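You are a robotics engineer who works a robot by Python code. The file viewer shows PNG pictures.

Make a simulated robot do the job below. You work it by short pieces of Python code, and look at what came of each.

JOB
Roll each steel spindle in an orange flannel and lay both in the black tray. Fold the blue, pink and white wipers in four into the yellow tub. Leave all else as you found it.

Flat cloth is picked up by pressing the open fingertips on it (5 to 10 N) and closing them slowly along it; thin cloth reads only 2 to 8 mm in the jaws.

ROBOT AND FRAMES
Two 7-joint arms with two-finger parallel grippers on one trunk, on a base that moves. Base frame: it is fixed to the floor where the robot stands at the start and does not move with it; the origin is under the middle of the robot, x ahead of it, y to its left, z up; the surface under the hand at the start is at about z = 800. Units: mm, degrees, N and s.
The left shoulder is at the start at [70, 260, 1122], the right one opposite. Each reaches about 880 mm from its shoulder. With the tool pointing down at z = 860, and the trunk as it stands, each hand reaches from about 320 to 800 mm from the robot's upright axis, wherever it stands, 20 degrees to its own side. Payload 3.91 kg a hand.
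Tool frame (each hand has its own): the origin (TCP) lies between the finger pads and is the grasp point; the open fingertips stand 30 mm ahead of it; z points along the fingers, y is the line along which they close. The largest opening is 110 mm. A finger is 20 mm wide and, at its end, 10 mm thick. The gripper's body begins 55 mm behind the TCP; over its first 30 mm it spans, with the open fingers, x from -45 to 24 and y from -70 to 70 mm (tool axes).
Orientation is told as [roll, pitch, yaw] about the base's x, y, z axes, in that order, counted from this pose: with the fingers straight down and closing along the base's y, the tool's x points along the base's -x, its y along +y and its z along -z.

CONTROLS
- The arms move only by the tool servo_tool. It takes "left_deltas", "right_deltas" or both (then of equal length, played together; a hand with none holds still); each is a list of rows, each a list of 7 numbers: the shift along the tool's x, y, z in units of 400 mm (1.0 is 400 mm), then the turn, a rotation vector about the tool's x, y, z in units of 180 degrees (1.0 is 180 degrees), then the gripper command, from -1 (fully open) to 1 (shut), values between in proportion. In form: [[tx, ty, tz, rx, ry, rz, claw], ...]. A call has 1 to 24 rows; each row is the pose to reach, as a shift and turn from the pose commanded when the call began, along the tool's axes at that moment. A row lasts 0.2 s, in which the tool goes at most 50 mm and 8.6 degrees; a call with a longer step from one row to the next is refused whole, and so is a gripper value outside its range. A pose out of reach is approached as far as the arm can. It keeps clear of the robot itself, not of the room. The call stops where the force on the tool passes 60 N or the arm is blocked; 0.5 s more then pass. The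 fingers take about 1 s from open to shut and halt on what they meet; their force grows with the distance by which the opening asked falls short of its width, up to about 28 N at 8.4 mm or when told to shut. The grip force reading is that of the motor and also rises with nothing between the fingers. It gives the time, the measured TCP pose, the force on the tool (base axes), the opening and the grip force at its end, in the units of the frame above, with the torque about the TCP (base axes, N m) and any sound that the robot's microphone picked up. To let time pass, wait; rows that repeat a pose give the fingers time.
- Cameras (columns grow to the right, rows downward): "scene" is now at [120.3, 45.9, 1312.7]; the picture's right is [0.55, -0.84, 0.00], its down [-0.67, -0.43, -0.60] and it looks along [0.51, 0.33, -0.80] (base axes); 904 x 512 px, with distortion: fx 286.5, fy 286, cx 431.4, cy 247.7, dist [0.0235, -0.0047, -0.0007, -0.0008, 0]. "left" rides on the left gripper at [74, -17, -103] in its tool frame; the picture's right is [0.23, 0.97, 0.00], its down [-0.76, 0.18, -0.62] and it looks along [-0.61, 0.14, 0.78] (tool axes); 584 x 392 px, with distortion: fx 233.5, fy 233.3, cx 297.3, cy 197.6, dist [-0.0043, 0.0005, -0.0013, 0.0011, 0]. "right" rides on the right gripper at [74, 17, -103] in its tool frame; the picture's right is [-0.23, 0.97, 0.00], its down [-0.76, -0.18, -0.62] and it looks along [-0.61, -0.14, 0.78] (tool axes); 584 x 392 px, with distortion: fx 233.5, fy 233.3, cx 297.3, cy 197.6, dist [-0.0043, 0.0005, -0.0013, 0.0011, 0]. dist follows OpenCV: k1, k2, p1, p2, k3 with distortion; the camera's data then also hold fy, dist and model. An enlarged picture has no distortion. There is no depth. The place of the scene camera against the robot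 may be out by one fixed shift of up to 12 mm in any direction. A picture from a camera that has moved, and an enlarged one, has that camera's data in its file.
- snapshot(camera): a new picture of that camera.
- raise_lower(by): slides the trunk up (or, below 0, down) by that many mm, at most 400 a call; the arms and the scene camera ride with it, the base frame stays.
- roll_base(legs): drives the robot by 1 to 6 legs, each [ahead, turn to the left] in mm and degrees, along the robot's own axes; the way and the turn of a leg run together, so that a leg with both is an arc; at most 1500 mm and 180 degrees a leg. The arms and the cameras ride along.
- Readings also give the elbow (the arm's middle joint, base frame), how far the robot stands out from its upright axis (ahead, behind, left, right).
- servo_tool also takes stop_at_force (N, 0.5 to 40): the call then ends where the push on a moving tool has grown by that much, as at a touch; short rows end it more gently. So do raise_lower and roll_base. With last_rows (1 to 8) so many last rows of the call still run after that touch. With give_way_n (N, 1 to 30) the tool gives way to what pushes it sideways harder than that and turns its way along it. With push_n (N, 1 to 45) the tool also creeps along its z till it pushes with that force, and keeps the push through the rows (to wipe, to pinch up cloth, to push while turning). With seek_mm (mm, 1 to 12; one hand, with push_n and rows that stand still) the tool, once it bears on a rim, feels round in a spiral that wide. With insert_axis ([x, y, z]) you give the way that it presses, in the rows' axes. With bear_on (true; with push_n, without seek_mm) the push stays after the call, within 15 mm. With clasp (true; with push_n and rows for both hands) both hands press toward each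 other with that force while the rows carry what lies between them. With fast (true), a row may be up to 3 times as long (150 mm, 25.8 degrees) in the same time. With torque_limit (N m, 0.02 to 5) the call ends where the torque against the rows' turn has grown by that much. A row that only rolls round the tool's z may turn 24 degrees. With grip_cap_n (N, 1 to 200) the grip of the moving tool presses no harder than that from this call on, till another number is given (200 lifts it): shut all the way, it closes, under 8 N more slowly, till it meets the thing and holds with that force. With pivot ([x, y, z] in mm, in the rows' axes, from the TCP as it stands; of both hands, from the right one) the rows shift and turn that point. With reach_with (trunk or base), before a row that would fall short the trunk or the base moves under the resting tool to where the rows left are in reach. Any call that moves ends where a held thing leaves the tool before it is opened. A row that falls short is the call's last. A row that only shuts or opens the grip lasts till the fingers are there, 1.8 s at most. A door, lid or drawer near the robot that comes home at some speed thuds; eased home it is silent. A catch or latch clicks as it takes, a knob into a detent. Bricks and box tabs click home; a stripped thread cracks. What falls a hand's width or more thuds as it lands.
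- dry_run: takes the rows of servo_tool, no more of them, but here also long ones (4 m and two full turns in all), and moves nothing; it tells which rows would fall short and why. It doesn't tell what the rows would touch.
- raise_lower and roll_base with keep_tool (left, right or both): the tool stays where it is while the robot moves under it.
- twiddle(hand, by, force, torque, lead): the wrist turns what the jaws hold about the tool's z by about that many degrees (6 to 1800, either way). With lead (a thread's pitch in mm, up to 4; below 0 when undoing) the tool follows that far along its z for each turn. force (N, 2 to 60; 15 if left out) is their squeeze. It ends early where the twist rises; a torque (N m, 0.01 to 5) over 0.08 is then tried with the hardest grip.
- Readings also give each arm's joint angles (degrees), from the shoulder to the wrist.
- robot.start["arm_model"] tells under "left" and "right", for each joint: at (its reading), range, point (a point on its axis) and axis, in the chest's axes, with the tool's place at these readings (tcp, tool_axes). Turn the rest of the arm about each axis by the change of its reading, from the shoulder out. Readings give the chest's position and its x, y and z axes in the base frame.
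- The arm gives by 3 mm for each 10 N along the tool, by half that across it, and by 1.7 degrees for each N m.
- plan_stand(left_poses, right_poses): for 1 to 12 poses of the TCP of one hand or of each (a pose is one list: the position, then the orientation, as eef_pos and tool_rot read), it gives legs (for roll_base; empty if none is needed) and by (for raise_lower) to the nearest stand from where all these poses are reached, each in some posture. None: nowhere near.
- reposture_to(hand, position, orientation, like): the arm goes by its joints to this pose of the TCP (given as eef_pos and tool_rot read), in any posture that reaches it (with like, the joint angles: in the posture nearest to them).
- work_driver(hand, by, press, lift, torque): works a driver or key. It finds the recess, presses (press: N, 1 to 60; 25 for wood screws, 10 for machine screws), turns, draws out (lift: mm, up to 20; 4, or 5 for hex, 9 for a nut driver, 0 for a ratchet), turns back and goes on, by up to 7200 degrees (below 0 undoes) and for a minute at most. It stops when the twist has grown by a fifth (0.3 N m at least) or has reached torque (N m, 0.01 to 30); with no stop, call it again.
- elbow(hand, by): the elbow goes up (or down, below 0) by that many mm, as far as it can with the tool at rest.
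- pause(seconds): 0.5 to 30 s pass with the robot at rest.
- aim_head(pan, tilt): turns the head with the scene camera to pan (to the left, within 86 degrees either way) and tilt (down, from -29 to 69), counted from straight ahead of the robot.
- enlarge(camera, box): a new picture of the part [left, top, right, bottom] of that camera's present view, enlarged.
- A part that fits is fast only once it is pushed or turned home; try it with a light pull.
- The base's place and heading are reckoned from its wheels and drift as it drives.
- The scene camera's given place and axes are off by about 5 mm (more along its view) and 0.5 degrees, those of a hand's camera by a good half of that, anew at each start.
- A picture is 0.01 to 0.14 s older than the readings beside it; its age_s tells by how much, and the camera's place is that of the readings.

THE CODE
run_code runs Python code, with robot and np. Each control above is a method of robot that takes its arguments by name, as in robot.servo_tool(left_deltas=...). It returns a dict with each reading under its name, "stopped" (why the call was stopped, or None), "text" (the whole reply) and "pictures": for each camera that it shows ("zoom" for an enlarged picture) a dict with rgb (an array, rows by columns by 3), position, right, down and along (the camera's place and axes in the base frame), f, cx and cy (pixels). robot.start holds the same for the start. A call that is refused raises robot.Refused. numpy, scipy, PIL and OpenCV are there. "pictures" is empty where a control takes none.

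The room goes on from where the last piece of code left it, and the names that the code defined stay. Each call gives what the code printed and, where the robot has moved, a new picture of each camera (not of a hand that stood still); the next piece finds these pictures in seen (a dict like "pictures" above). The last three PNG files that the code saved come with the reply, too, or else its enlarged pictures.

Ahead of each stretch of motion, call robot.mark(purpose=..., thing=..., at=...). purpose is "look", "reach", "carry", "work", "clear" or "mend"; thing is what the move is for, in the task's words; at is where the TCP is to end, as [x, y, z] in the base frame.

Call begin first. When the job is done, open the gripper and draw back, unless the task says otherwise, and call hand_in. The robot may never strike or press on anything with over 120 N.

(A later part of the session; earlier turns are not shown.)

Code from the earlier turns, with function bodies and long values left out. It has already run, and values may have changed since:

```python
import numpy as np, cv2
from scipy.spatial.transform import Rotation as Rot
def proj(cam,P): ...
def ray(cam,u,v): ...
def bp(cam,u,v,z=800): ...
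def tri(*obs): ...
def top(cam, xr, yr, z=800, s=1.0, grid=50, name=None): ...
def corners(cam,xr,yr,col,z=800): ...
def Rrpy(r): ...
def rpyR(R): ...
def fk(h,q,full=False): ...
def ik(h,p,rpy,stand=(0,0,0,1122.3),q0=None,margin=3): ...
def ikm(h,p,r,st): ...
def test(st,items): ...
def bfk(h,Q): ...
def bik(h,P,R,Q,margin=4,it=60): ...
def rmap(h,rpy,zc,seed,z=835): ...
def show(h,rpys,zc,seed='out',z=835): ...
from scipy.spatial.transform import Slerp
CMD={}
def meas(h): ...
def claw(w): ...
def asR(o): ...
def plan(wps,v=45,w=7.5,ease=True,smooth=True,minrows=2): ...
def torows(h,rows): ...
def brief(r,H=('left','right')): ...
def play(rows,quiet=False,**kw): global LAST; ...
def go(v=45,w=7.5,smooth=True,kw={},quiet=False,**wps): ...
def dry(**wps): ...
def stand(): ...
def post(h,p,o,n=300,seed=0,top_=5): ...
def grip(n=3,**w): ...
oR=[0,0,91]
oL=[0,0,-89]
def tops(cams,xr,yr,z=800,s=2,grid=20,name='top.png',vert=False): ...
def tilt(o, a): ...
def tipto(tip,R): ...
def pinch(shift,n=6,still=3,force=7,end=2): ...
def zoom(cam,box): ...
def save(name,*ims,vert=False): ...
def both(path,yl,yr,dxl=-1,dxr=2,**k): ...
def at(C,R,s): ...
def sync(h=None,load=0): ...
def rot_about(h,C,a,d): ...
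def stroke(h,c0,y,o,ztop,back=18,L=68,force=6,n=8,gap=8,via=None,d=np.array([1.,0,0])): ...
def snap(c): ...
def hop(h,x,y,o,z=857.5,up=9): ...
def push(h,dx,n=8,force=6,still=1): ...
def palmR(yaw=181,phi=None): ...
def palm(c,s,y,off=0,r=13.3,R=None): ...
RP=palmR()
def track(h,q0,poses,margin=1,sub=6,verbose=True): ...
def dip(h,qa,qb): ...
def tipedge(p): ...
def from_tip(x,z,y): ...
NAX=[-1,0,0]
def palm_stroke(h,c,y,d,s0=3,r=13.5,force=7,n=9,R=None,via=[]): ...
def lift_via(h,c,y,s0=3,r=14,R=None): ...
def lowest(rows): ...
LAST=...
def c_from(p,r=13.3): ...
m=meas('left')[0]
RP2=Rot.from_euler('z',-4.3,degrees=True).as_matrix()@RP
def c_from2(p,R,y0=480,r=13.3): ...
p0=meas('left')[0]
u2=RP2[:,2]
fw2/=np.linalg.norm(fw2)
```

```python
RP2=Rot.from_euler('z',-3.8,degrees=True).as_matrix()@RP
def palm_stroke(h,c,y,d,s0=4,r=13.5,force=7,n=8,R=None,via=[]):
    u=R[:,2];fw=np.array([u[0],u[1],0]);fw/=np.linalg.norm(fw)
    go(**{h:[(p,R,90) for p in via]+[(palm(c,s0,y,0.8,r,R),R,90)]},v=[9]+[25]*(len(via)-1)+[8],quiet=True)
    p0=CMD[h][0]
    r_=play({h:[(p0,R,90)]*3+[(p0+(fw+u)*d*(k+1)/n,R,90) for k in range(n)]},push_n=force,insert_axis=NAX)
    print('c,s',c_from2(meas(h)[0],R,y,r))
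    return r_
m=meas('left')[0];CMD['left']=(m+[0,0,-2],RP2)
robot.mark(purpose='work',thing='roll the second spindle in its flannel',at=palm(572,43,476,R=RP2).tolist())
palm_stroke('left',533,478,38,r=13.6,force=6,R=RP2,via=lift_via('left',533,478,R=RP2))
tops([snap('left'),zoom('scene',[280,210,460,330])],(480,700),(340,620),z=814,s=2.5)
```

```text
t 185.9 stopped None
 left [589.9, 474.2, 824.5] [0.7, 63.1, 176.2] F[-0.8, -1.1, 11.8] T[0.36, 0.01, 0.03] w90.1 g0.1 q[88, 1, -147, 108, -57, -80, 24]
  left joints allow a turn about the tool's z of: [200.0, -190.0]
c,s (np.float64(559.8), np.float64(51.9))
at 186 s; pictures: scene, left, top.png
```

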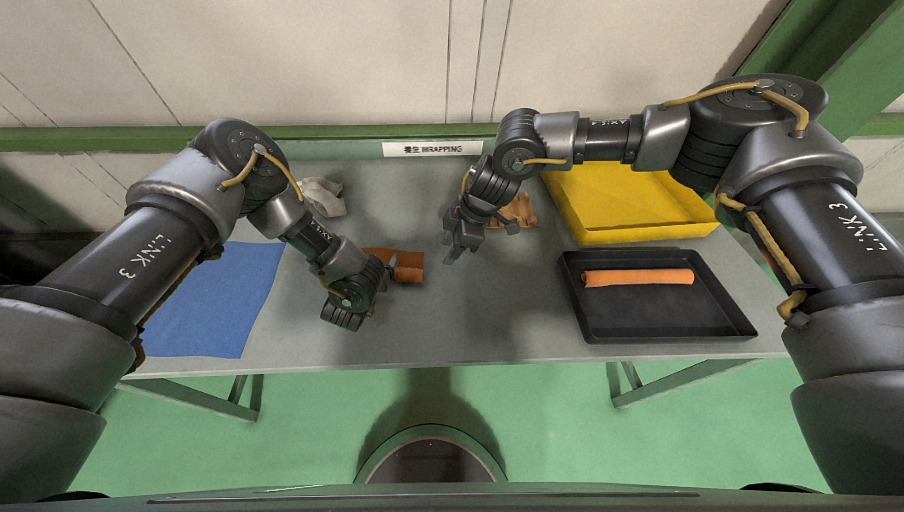

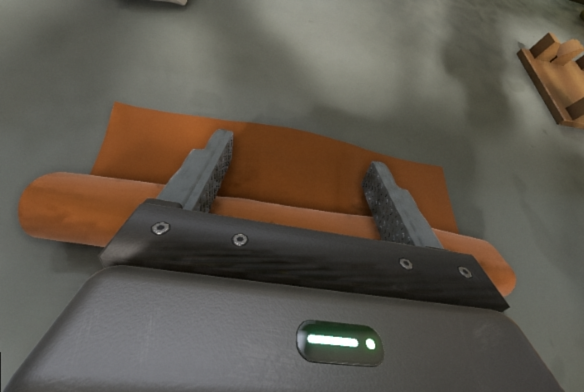

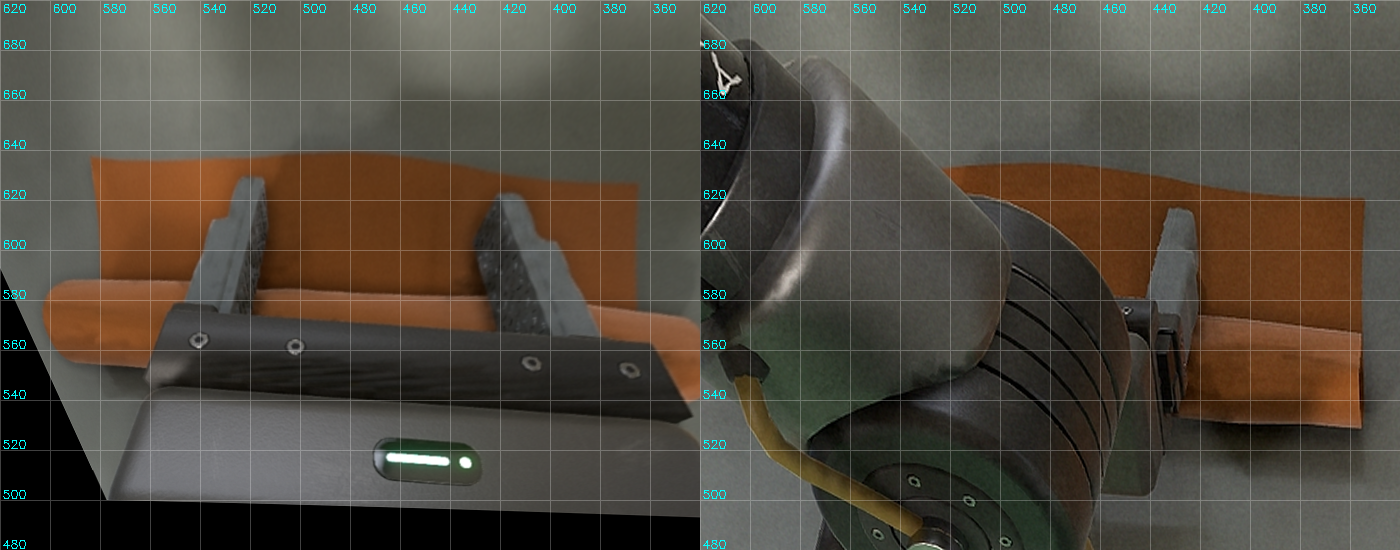

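```python
m=meas('left')[0];CMD['left']=(m+[0,0,-2],RP2)
robot.mark(purpose='work',thing='roll the second spindle in its flannel',at=palm(600,41,475,R=RP2).tolist())
palm_stroke('left',559,476,40,s0=1,r=13.6,force=6,R=RP2,via=lift_via('left',559,476,s0=1,R=RP2))
tops([snap('left'),zoom('scene',[280,210,460,330])],(500,720),(340,620),z=814,s=2.5)
```

```text
t 190.1 stopped None
 left [605.7, 472.8, 829.6] [-0.2, 63.3, 176.0] F[-0.6, 0.1, 9.1] T[0.38, -0.17, -0.02] w90.1 g0.0 q[90, 3, -147, 107, -45, -78, 11]
  left hand out of reach, approached as far as the arm can: row 10 (row 10: joint 3 at its end (1 is at the shoulder); short by 2.0 mm and 0.0 degrees) | left joints allow a turn about the tool's z of: [150.0, -210.0]
c,s (np.float64(585.6), np.float64(40.7))
at 190 s; pictures: scene, left, top.png
```

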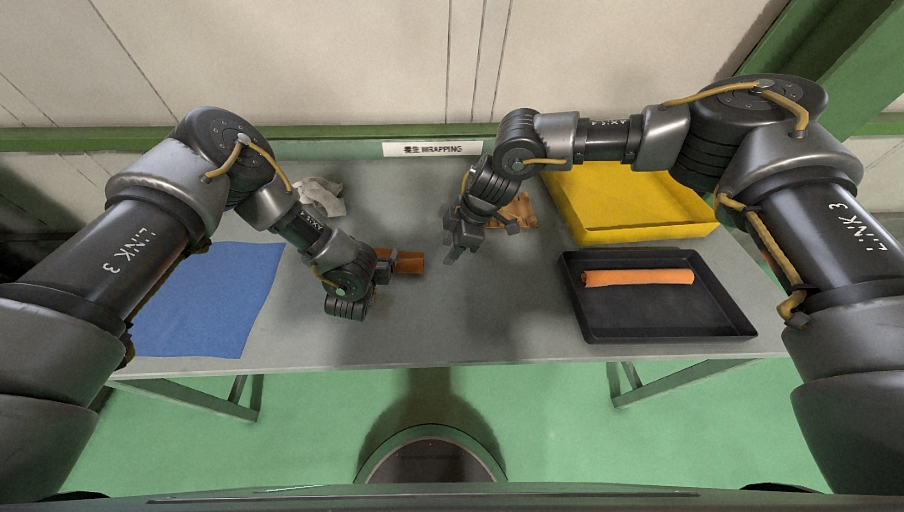

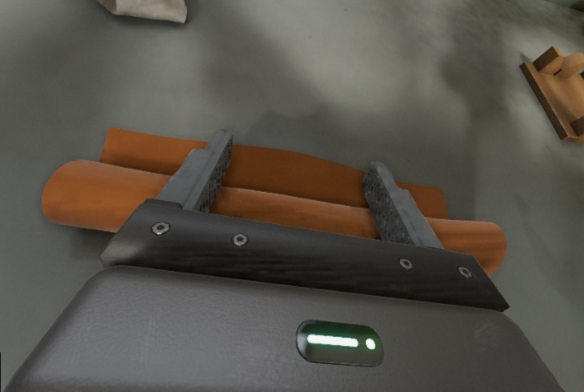

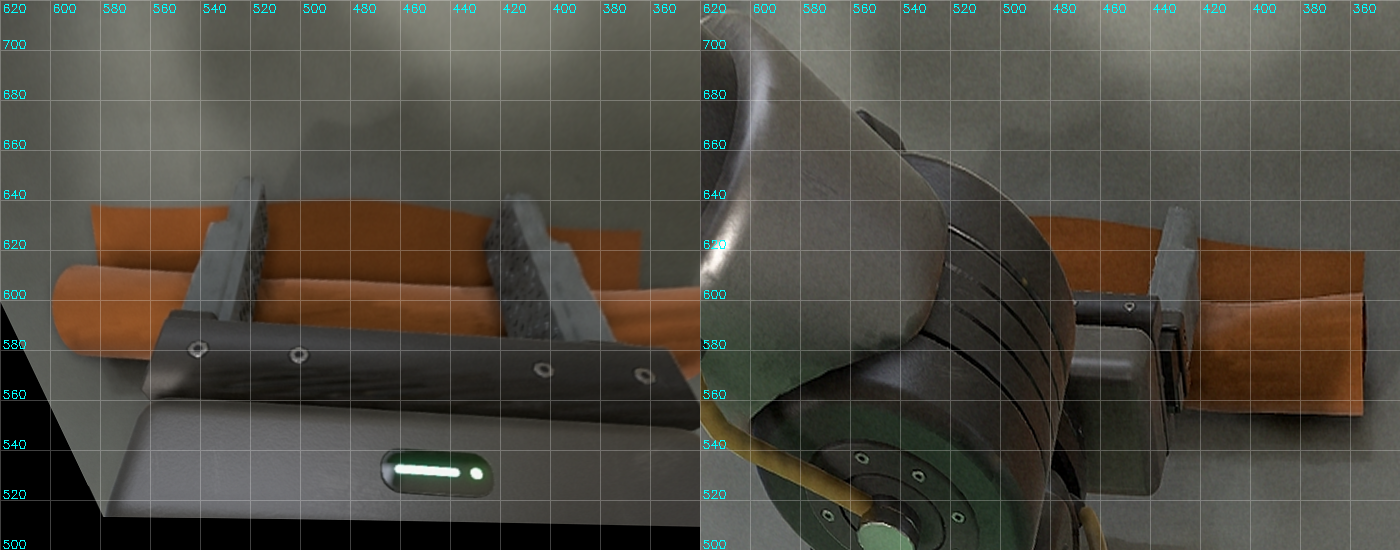

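```python
print(LAST['left_elbow'])
seqL=[(palm(c,s,474,R=RP2),RP2) for c,s in [(585,2),(617,36),(615,2),(645,34)]]
track('left',LAST['left_joint angles'],seqL)
for p,o in seqL[1::2]:
    for s in post('left',p,o,top_=2,n=400): print(s)
dry(left=[(p,o,90) for p,o in seqL])
```

```text
[487.0, 596.0, 1182.0]
[571. 475. 847.] err 0.0 [  81.   16. -126.  115.  -57.  -87.    1.] elbow [ 472.  672. 1133.]
[633. 473. 831.] err 0.0 [  89.   11. -146.  104.  -11.  -74.  -25.] elbow [ 484.  644. 1180.]
[601. 475. 847.] err 0.0 [  89.   14. -142.  112.  -14.  -80.  -26.] elbow [ 480.  665. 1178.]
[659. 473. 832.] err 0.0 [  90.   10. -146.   99.  -10.  -69.  -26.] elbow [ 484.  643. 1182.]
([55.0, 29.0, -106.0, 102.0, 43.0, -66.0, -118.0], 40.7, [348.0, 419.0, -204.0])
([54.0, 29.0, -104.0, 102.0, 44.0, -66.0, -120.0], 40.4, [344.0, 419.0, -209.0])
([45.0, 28.0, -86.0, 98.0, 34.0, -60.0, -126.0], 45.8, [316.0, 413.0, -245.0])
([45.0, 28.0, -86.0, 98.0, 34.0, -60.0, -126.0], 45.8, [317.0, 413.0, -244.0])
every row is in reach
at 190 s; pictures: scene
```

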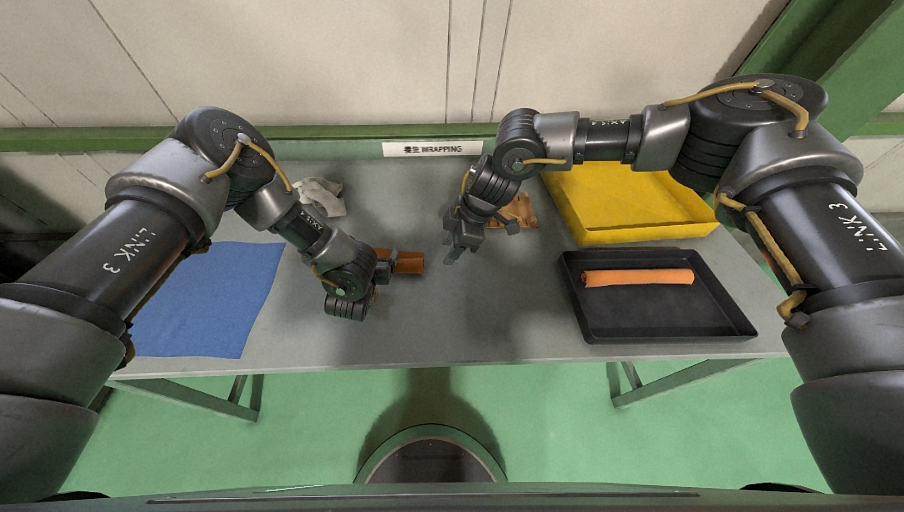

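```python
m=meas('left')[0];CMD['left']=(m+[0,0,-1.5],RP2)
robot.mark(purpose='work',thing='roll the second spindle in its flannel',at=palm(622,41,473,R=RP2).tolist())
palm_stroke('left',584,474,39,s0=1,r=13.6,force=6,n=9,R=RP2,via=lift_via('left',584,474,s0=1,R=RP2))
tops([snap('left'),zoom('scene',[280,210,460,330])],(520,720),(340,620),z=814,s=2.5)
```

```text
t 193.9 stopped None
 left [611.2, 472.6, 833.4] [0.5, 63.3, 176.6] F[0.5, -0.1, 11.4] T[0.44, -0.24, -0.02] w90.3 g0.4 q[89, 9, -146, 108, -20, -78, -16]
  left hand out of reach, approached as far as the arm can: row 9 (row 9: joint 3 at its end (1 is at the shoulder); short by 4.0 mm and 0.0 degrees) | left joints allow a turn about the tool's z of: [140.0, -10.0]
c,s (np.float64(598.5), np.float64(32.3))
at 194 s; pictures: scene, left, top.png
```

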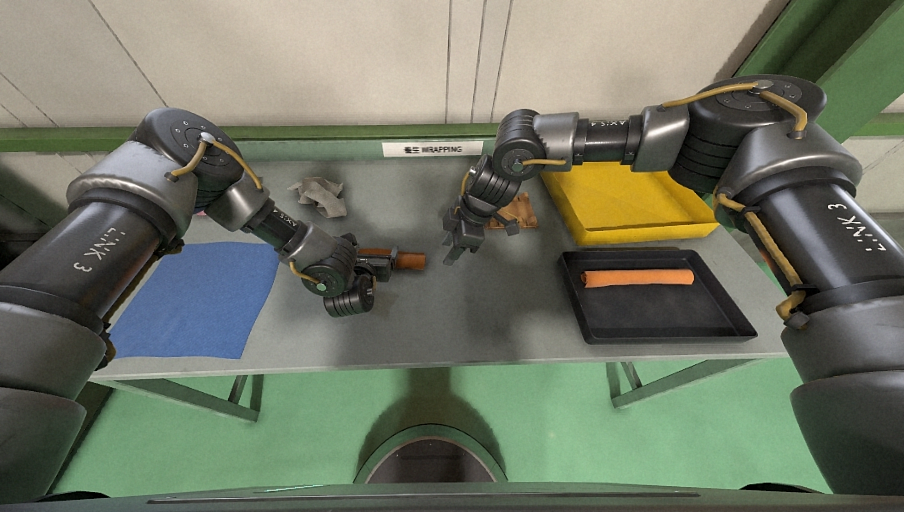

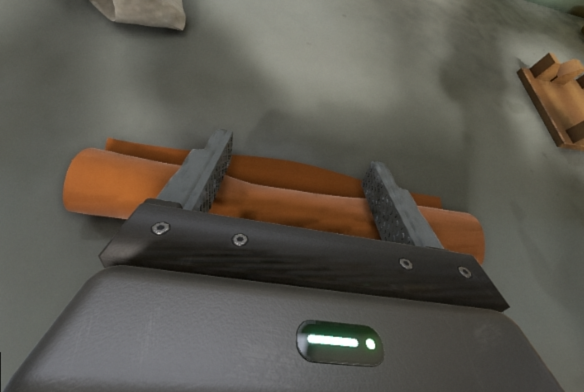

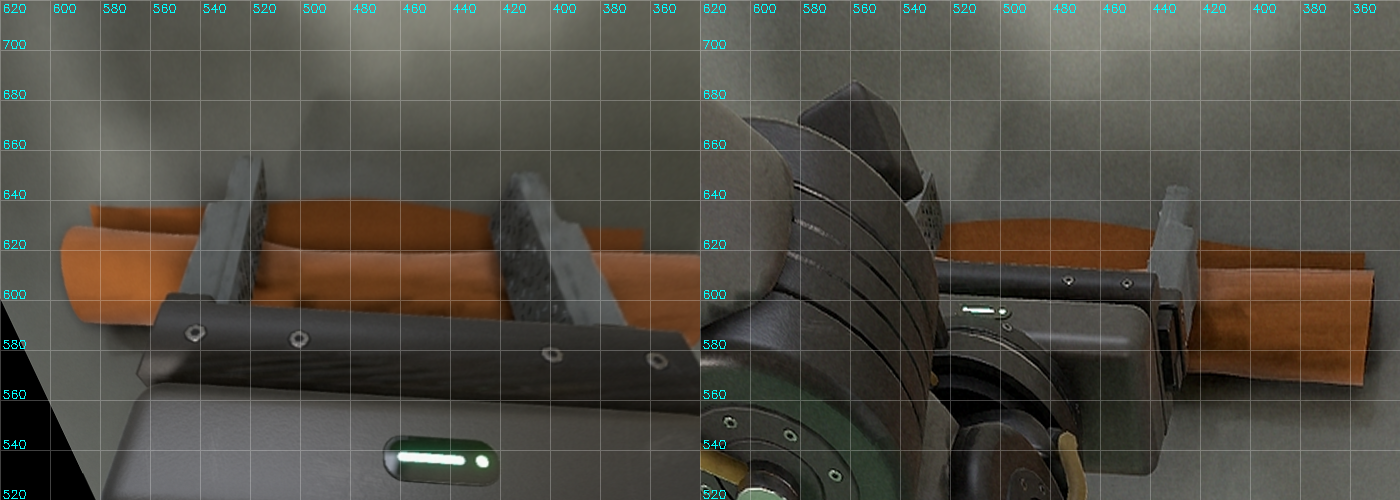

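```python
m=meas('left')[0];CMD['left']=(m+[0,0,-2],RP2)
robot.mark(purpose='work',thing='roll the second spindle in its flannel',at=palm(641,43,471,R=RP2).tolist())
via=lift_via('left',597,473,s0=0,R=RP2)
go(left=[(p,RP2,90) for p in via]+[(palm(597,0,473,0.8,13.6,RP2),RP2,90)],v=[9,25,8],quiet=True)
p0=CMD['left'][0]
r=play({'left':[(p0,RP2,90)]*3},push_n=6,insert_axis=NAX);print(c_from2(meas('left')[0],RP2,473,13.6))
F=np.array(r['left_contact_force'])-[-2.4,-0.1,-0.8];c_,s_=c_from2(meas('left')[0],RP2,473,13.6)
if F@RP2[:,0]>3:
    d=min(46-s_,643-c_);p0=CMD['left'][0];u2=RP2[:,2];fw2=np.array([u2[0],u2[1],0]);fw2/=np.linalg.norm(fw2)
    r=play({'left':[(p0+(fw2+u2)*d*(k+1)/9,RP2,90) for k in range(9)]});print(d,c_from2(meas('left')[0],RP2,473,13.6))
tops([snap('left'),zoom('scene',[280,200,460,320])],(520,720),(340,620),z=814,s=2.5)
```

```text
t 196.2 stopped None
 left [580.1, 474.5, 847.7] [1.0, 63.5, 177.0] F[-1.0, 0.1, 6.3] T[0.32, -0.48, 0.0] w90.3 g0.2 q[88, 14, -142, 115, -16, -85, -25]
  left joints allow a turn about the tool's z of: [210.0, -210.0]
(np.float64(595.4), np.float64(0.8))
t 198.5 stopped None
 left [665.2, 468.9, 828.5] [2.0, 62.7, 178.4] F[-0.8, 1.2, 10.6] T[0.33, -0.09, -0.02] w90.1 g0.1 q[89, 10, -146, 98, -11, -68, -25]
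  left joints allow a turn about the tool's z of: [150.0, -360.0]
45.2 (np.float64(643.0), np.float64(43.2))
at 198 s; pictures: scene, left, top.png
```

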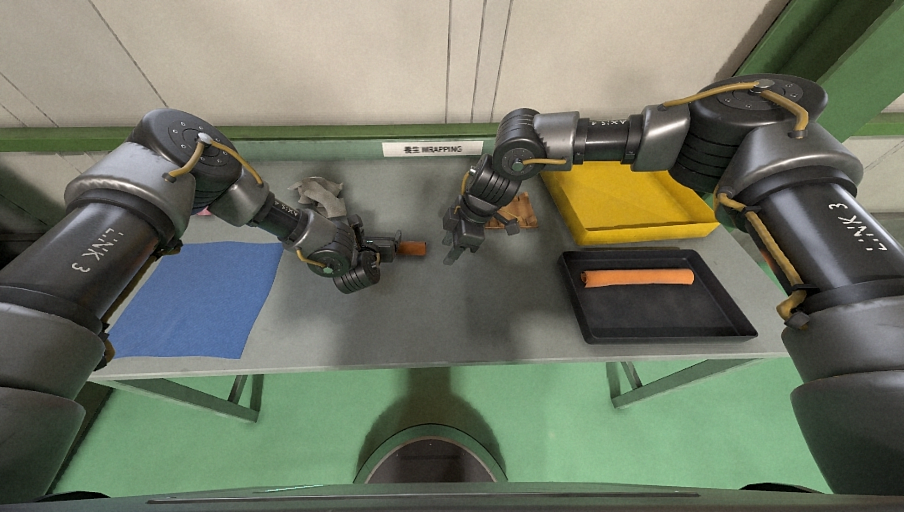

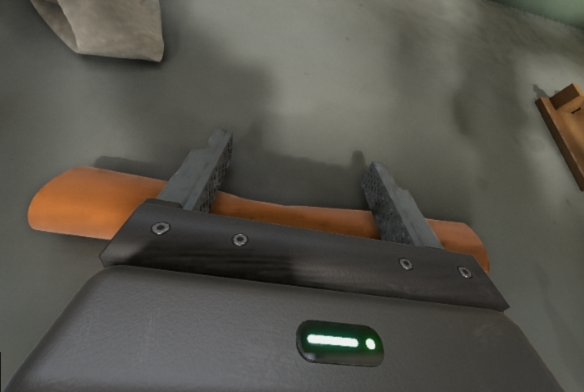

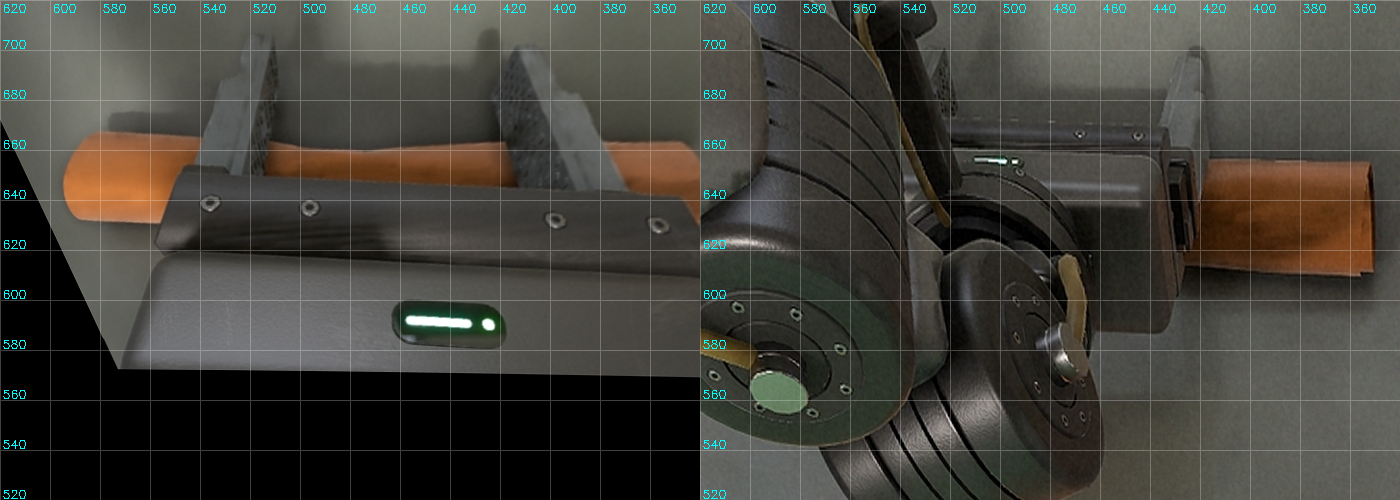

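```python
m=meas('left')[0];CMD['left']=(m+[0,0,-1.5],RP2);sync('right')
oRg=[0,-33,88];RRg=Rrpy(oRg)
sl=Slerp([0,1],Rot.from_matrix([RP2,Rrpy(oL)]))
Wl=[(m+12*RP2[:,0]+[0,0,4],RP2,90),([660,485,878],sl(0.1).as_matrix(),90),([620,620,895],sl(0.6).as_matrix(),100),([520,748,880],oL,110)]
pr=CMD['right'][0]
Wr=[(pr,None,None),(pr+[3,5,0],None,None),([610,370,900],[0,-27,89],54),(at([642,470,858],oRg,7),oRg,56)]
dry(left=Wl+[Wl[-1]]*4,right=[(p,oRg if o is None else o,50) for p,o,g in Wr]+[(at([642,474,814],oRg,7),oRg,56),(at([630,450,890],oRg,7),oRg,0),(at([470,-158,890],[0,-33,91],7),[0,-33,91],0),(at([465,-158,817],[0,-33,91],7),[0,-33,91],0)])
rows=plan({'left':Wl,'right':Wr},v=[10,22,40,40]);print(lowest(rows['left']))
```

```text
every row is in reach
[(807, 695), (817, 697), (833, 694), (848, 686), (849, 679), (849, 673), (850, 667), (850, 661), (850, 654), (850, 647), (850, 638), (850, 627), (850, 613), (850, 595), (850, 575), (850, 554), (850, 531), (850, 520)]
at 198 s; pictures: scene
```

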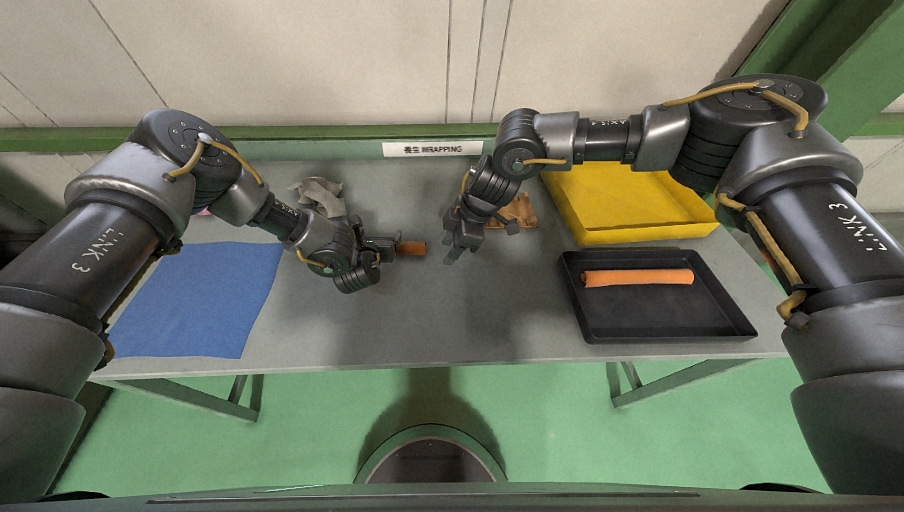

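```python
robot.mark(purpose='reach',thing='second rolled spindle',at=at([642,474,814],oRg,7).tolist())
play(rows)
tops([snap('right'),zoom('scene',[280,200,460,320])],(560,720),(330,620),z=815,s=2.5)
```

```text
t 202.5 stopped None
 left [520.5, 748.5, 875.9] [-0.6, -0.3, -89.2] F[0.1, -0.1, 0.1] T[0.0, 0.02, -0.01] w110.0 g0.2 q[93, 55, -110, 101, -73, -1, 46]
 right [642.4, 457.7, 876.8] [-0.2, -32.8, 88.3] F[-0.2, 0.0, -0.1] T[0.01, -0.02, -0.01] w54.3 g0.0 q[84, -5, -105, 55, -44, 16, 69]
  left joints allow a turn about the tool's z of: [220.0, -120.0] | right joints allow a turn about the tool's z of: [160.0, -270.0]
at 203 s; pictures: scene, right, left, top.png
```

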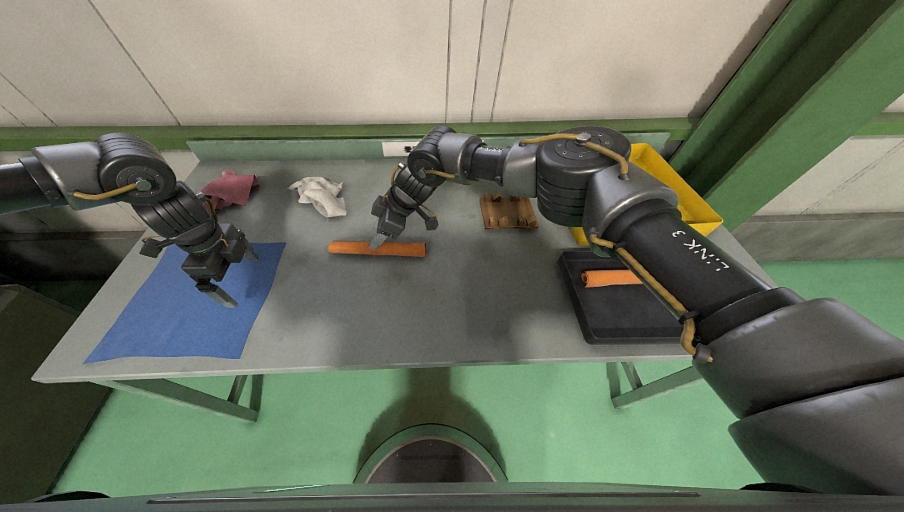

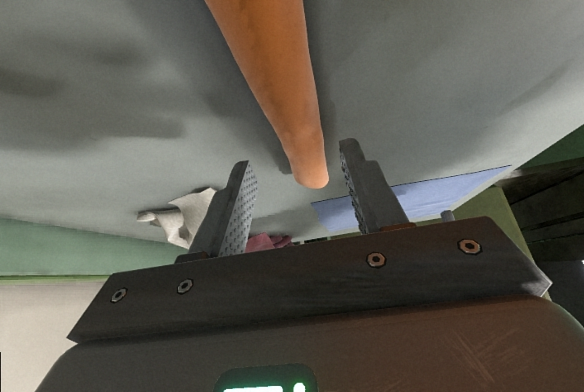

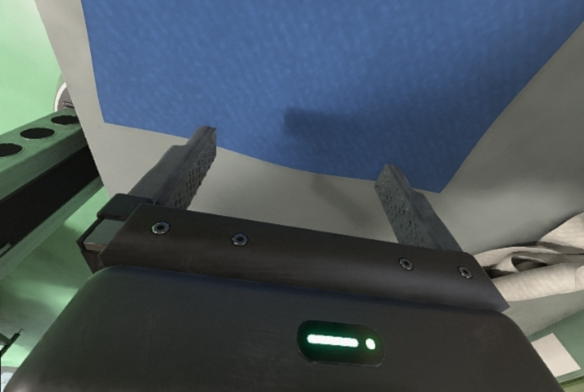

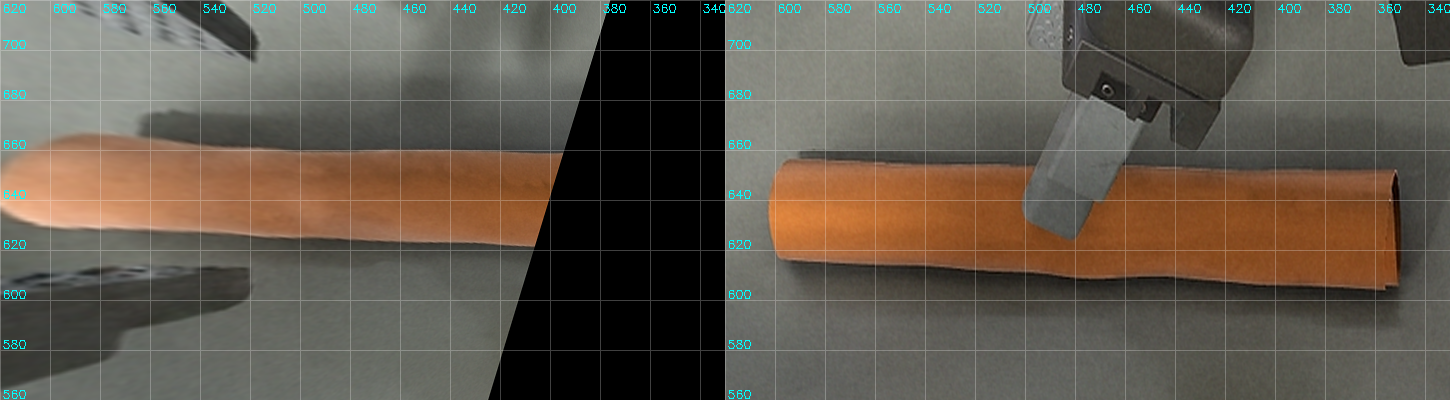

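```python
sync()
robot.mark(purpose='reach',thing='second rolled spindle',at=at([641,475,814],oRg,7).tolist())
go(right=[(at([641,475,814],oRg,7),oRg,54)],v=11,quiet=True)
r=grip(4,right=0)
oRt=[0,-33,91.3]
if 25<r['right_gripper_width']<36:
    robot.mark(purpose='carry',thing='second rolled spindle to the black tray',at=at([462,-159,818],oRt,7).tolist())
    r=go(right=[(at([641,473,850],oRg,7),oRg,0),(at([610,380,888],oRg,7),oRg,0),(at([490,-90,888],oRt,7),oRt,0),(at([470,-159,858],oRt,7),oRt,0)],v=[15,32,45,25])
save('b.png',zoom('scene',[540,210,800,380]))
```

```text
t 205.8 stopped None
 right [640.9, 463.1, 833.8] [0.5, -33.2, 87.4] F[0.4, -0.8, 1.0] T[0.02, 0.03, 0.02] w27.4 g26.0 q[79, -8, -107, 49, -42, 17, 66]
  right joints allow a turn about the tool's z of: [170.0, -270.0]
t 210.7 stopped None
 right [468.5, -170.9, 874.8] [0.2, -33.3, 90.7] F[0.1, -0.1, -6.4] T[-0.02, 0.0, 0.0] w27.1 g25.1 q[92, 74, -116, 85, -59, 35, 14]
  right joints allow a turn about the tool's z of: [160.0, -190.0]
at 211 s; pictures: scene, right, b.png
```

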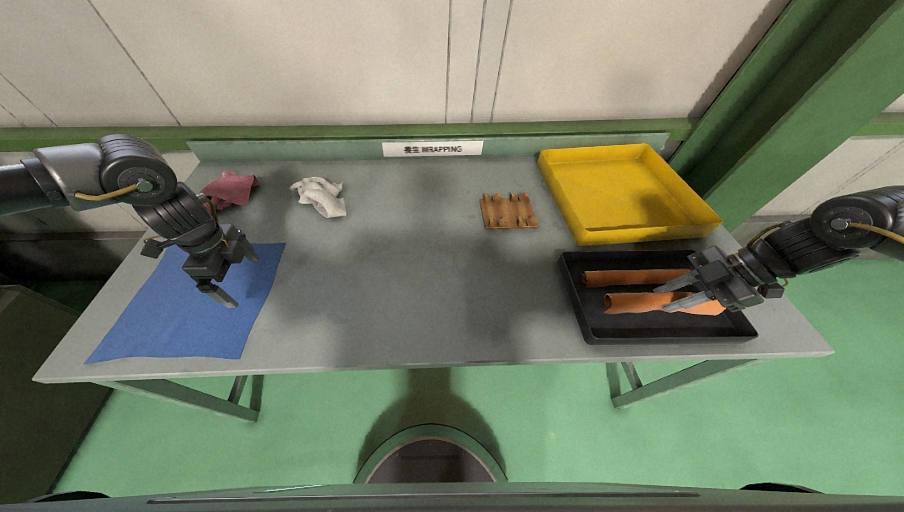

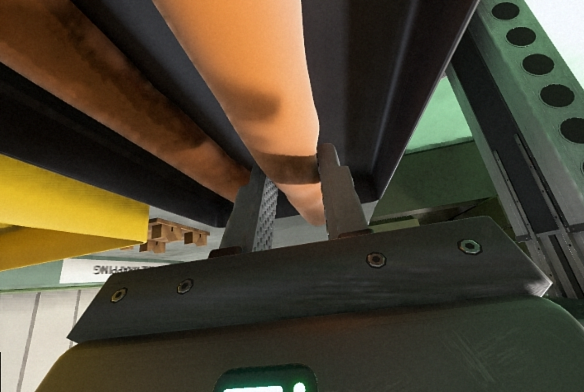

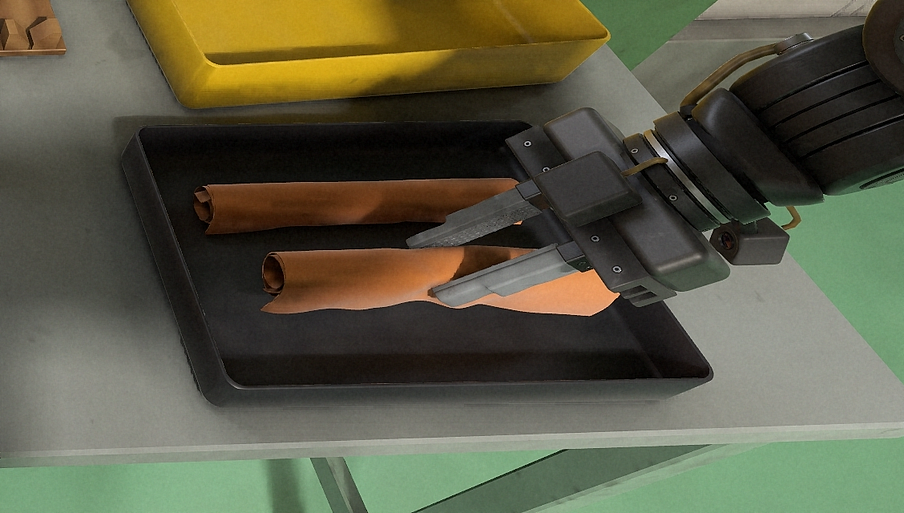

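```python
def rp(x,z,a): R=tilt(oRt,a);return (at([x,-159,z],R,7),R,0)
robot.mark(purpose='carry',thing='second rolled spindle to the black tray',at=rp(464,818,0)[0].tolist())
go(right=[rp(480,842,-18),rp(472,830,-22),rp(462,826,-20),rp(464,823,-6)],v=[10,6,5,4],w=6,quiet=True)
r=go(right=[rp(465,813,-3)],v=2.5,kw=dict(stop_at_force=6))
save('b.png',zoom('scene',[540,210,800,380]))
```

```text
t 214.9 stopped stopped in row 4 (right hand): the force on the tool changed by as much as was asked; the commanded pose now lies on the row's line, as far along as the tool got
 right [460.7, -171.5, 839.0] [-5.8, -32.6, 94.4] F[0.5, -0.7, -2.6] T[-0.05, -0.02, 0.0] w27.3 g26.2 q[87, 76, -117, 87, -48, 32, 13]
  right joints allow a turn about the tool's z of: [160.0, -190.0] | stopped in row 4 (right hand): the force on the tool changed by as much as was asked; the commanded pose now lies on the row's line, as far along as the tool got
at 215 s; pictures: scene, right, b.png
```

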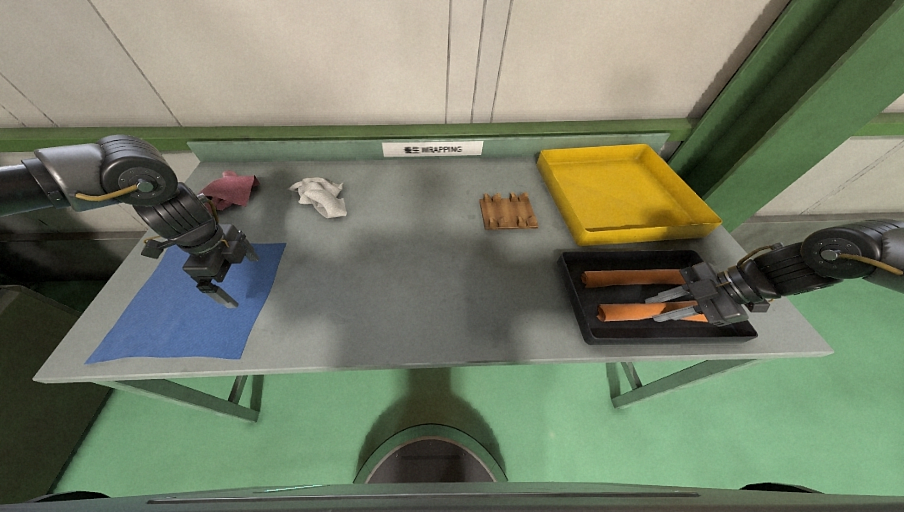

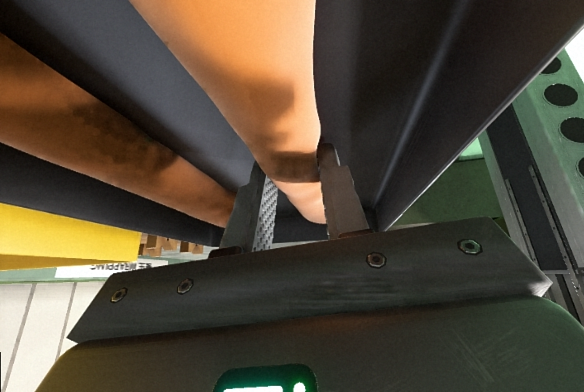

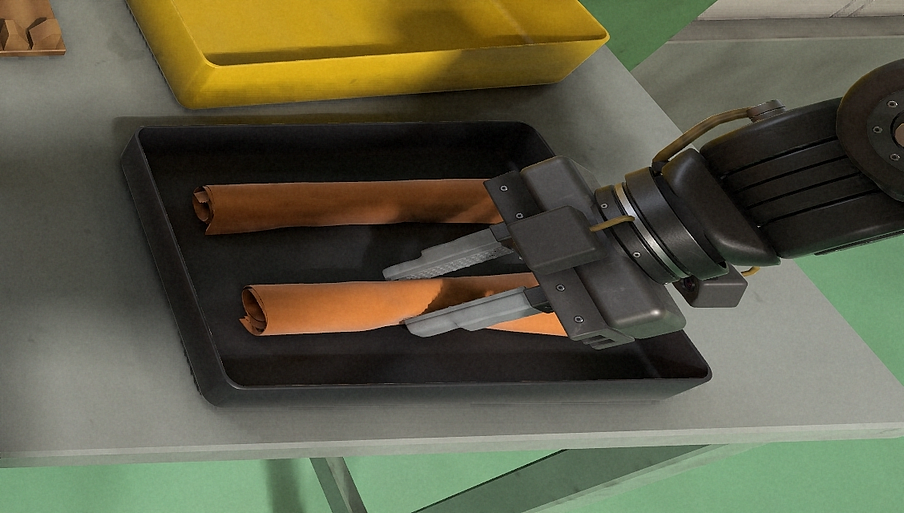

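```python
p0,RT=meas('right');CMD['right']=(p0+[0,0,0.7],RT)
robot.mark(purpose='clear',thing='second rolled spindle',at=[540,60,930])
play({'right':[(p0+[0,0,dz],RT,g) for dz,g in [(0,26),(-0.3,29),(-0.3,33),(0.5,38),(4,42)]]},quiet=True)
go(right=[(p0+[0,-8,45],RT,44),([500,-80,925],[0,-15,91],35),([560,70,930],oR,24)],v=[16,35,40])
sc=snap('scene');S3=sc
zt=zoom('scene',[520,125,740,260])
tops([zt],(620,1100),(-480,20),z=849,s=1.6,grid=50,name='a.png');tops([zt],(620,1100),(-480,20),z=803,s=1.6,grid=50,name='b.png')
save('c.png',zoom('scene',[540,230,780,360]))
```

```text
t 219.8 stopped None
 right [561.4, 69.7, 929.1] [0.8, -0.5, 90.7] F[0.1, 0.1, 0.4] T[0.0, 0.02, 0.01] w25.1 g0.0 q[102, 34, -114, 102, -71, 7, 67]
  right joints allow a turn about the tool's z of: [100.0, -240.0]
at 220 s; pictures: scene, right, a.png, b.png, c.png
```

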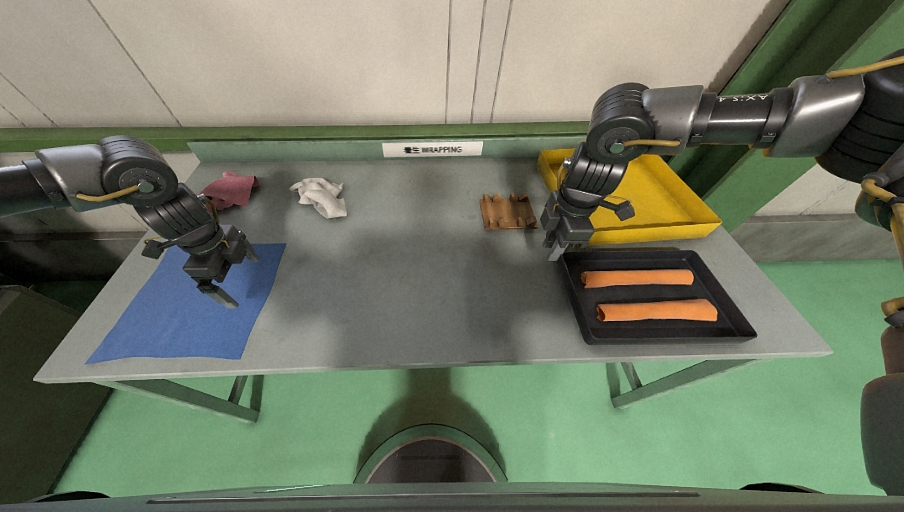

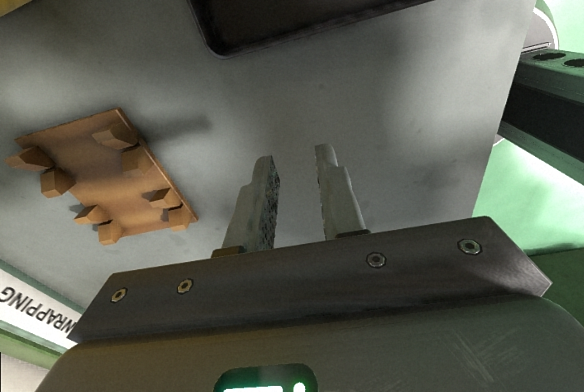

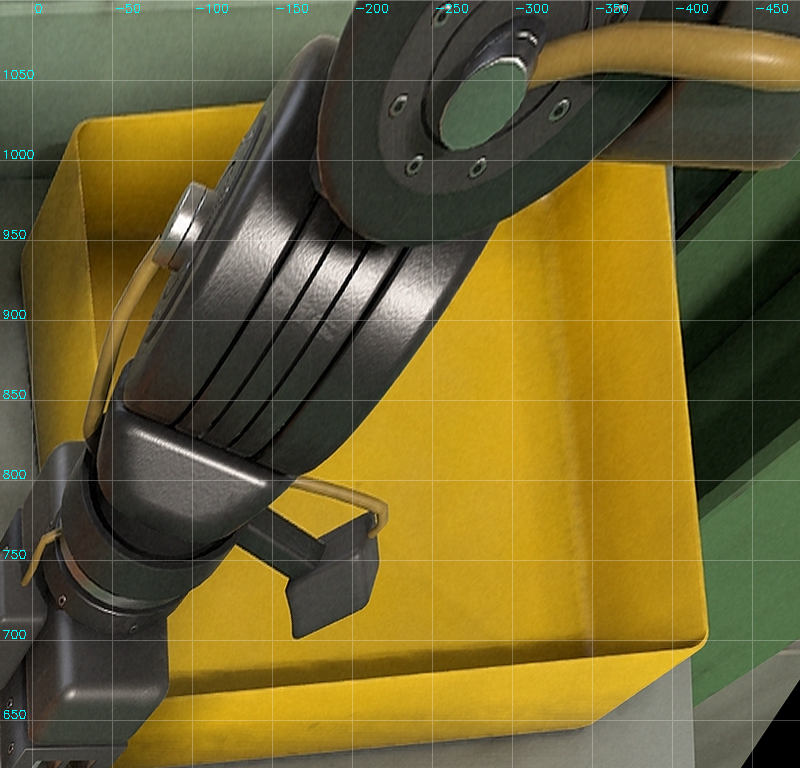

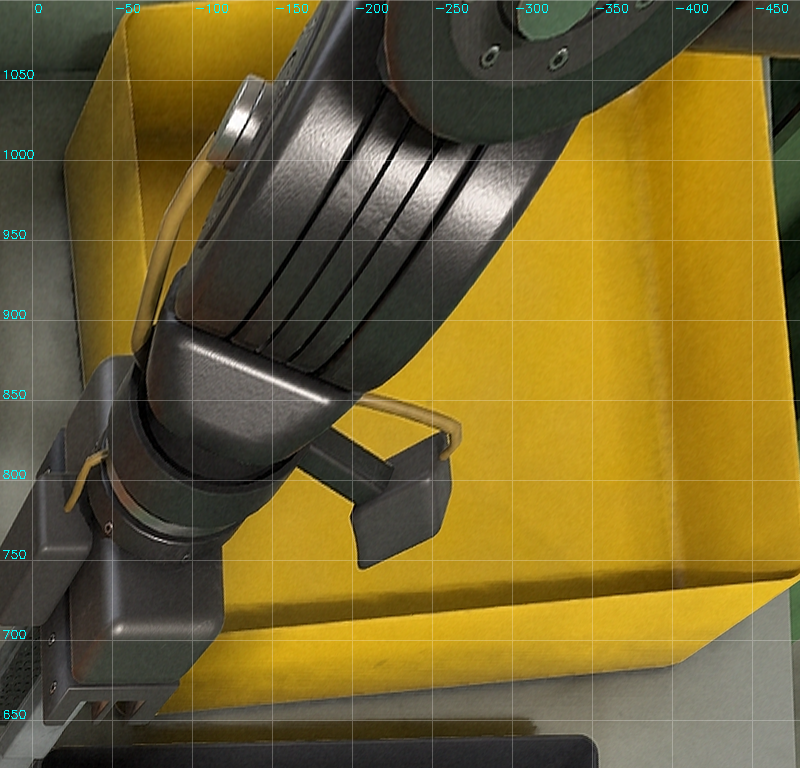

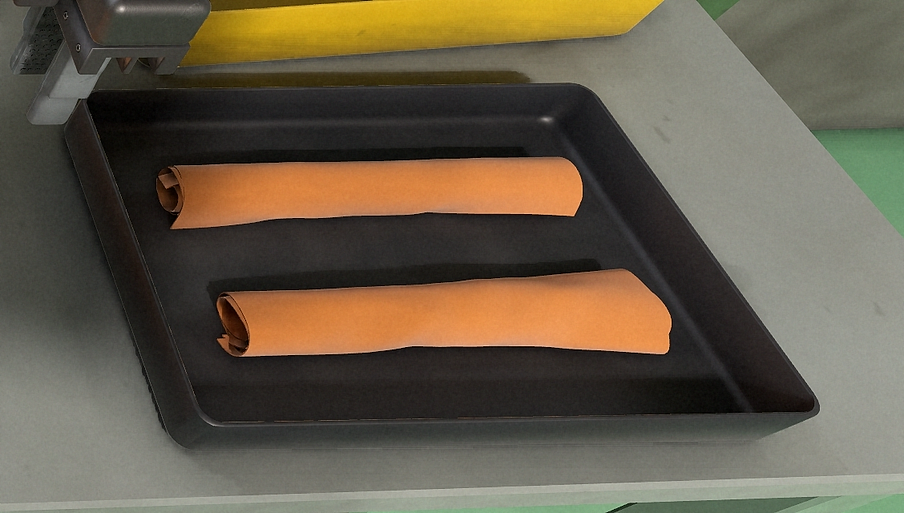

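```python
cr=snap('right');cl=snap('left')
a=zoom('right',[464,20,584,220]);b=zoom('left',[0,60,120,240]);save('a.png',b,a)
for nm,c,pts in [('r',cr,[(520,56),(584,57),(500,120),(584,175),(515,85),(584,110)]),('l',cl,[(0,135),(75,112),(0,222),(95,180),(0,165),(82,135)])]:
    for u,v in pts:
        o,d=ray(c,u,v);print(nm,(u,v),'az',round(np.degrees(np.arctan2(d[1],d[0])),1),'x at y=332:',np.round(o+d*(332-o[1])/d[1]))
```

```text
r (520, 56) az 158.5 x at y=332: [-310.  332.  -42.]
r (584, 57) az 160.4 x at y=332: [-397.  332.  122.]
r (500, 120) az 144.9 x at y=332: [ 67. 332. 433.]
r (584, 175) az 143.6 x at y=332: [ 90. 332. 688.]
r (515, 85) az 152.7 x at y=332: [-107.  332.  231.]
r (584, 110) az 152.5 x at y=332: [-101.  332.  466.]
l (0, 135) az -148.2 x at y=332: [-289.  332.  338.]
l (75, 112) az -146.7 x at y=332: [-245.  332.  106.]
l (0, 222) az -137.3 x at y=332: [-29. 332. 635.]
l (95, 180) az -133.2 x at y=332: [ 42. 332. 452.]
l (0, 165) az -144.2 x at y=332: [-179.  332.  464.]
l (82, 135) az -142.1 x at y=332: [-127.  332.  248.]
at 220 s; pictures: a.png
```

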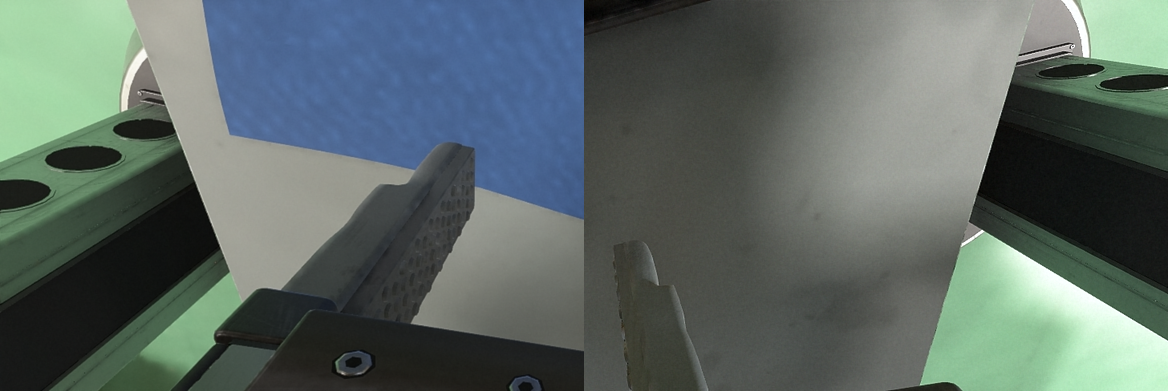

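```python
sync()
dry(left=[([515,745,831],oL,110),([535,250,831],oL,110)])
robot.mark(purpose='reach',thing='blue wiper',at=[515,745,831])
go(left=[([515,745,833],oL,110)],v=14,quiet=True)
robot.mark(purpose='carry',thing='slide the blue wiper to the middle of the bench',at=[535,252,831])
p0=CMD['left'][0];RL=Rrpy(oL);sp=np.array([0.3,0.6]+[1]*15+[0.6,0.3]);s=np.cumsum(sp)/sp.sum()
r=play({'left':[(p0,RL,110)]*2+[(p0+np.array([20,-493,0])*k,RL,110) for k in s]},push_n=6)
tops([snap('scene')],(330,800),(100,800),z=800,s=2,grid=50)
```

```text
every row is in reach
t 225.9 stopped None
 left [535.1, 252.9, 830.7] [-0.1, -0.2, -89.2] F[-0.2, 1.5, 5.9] T[0.0, 0.02, 0.0] w110.0 g0.0 q[81, -15, -102, 62, -77, -3, 78]
  left joints allow a turn about the tool's z of: [270.0, -90.0]
at 226 s; pictures: scene, left, top.png
```

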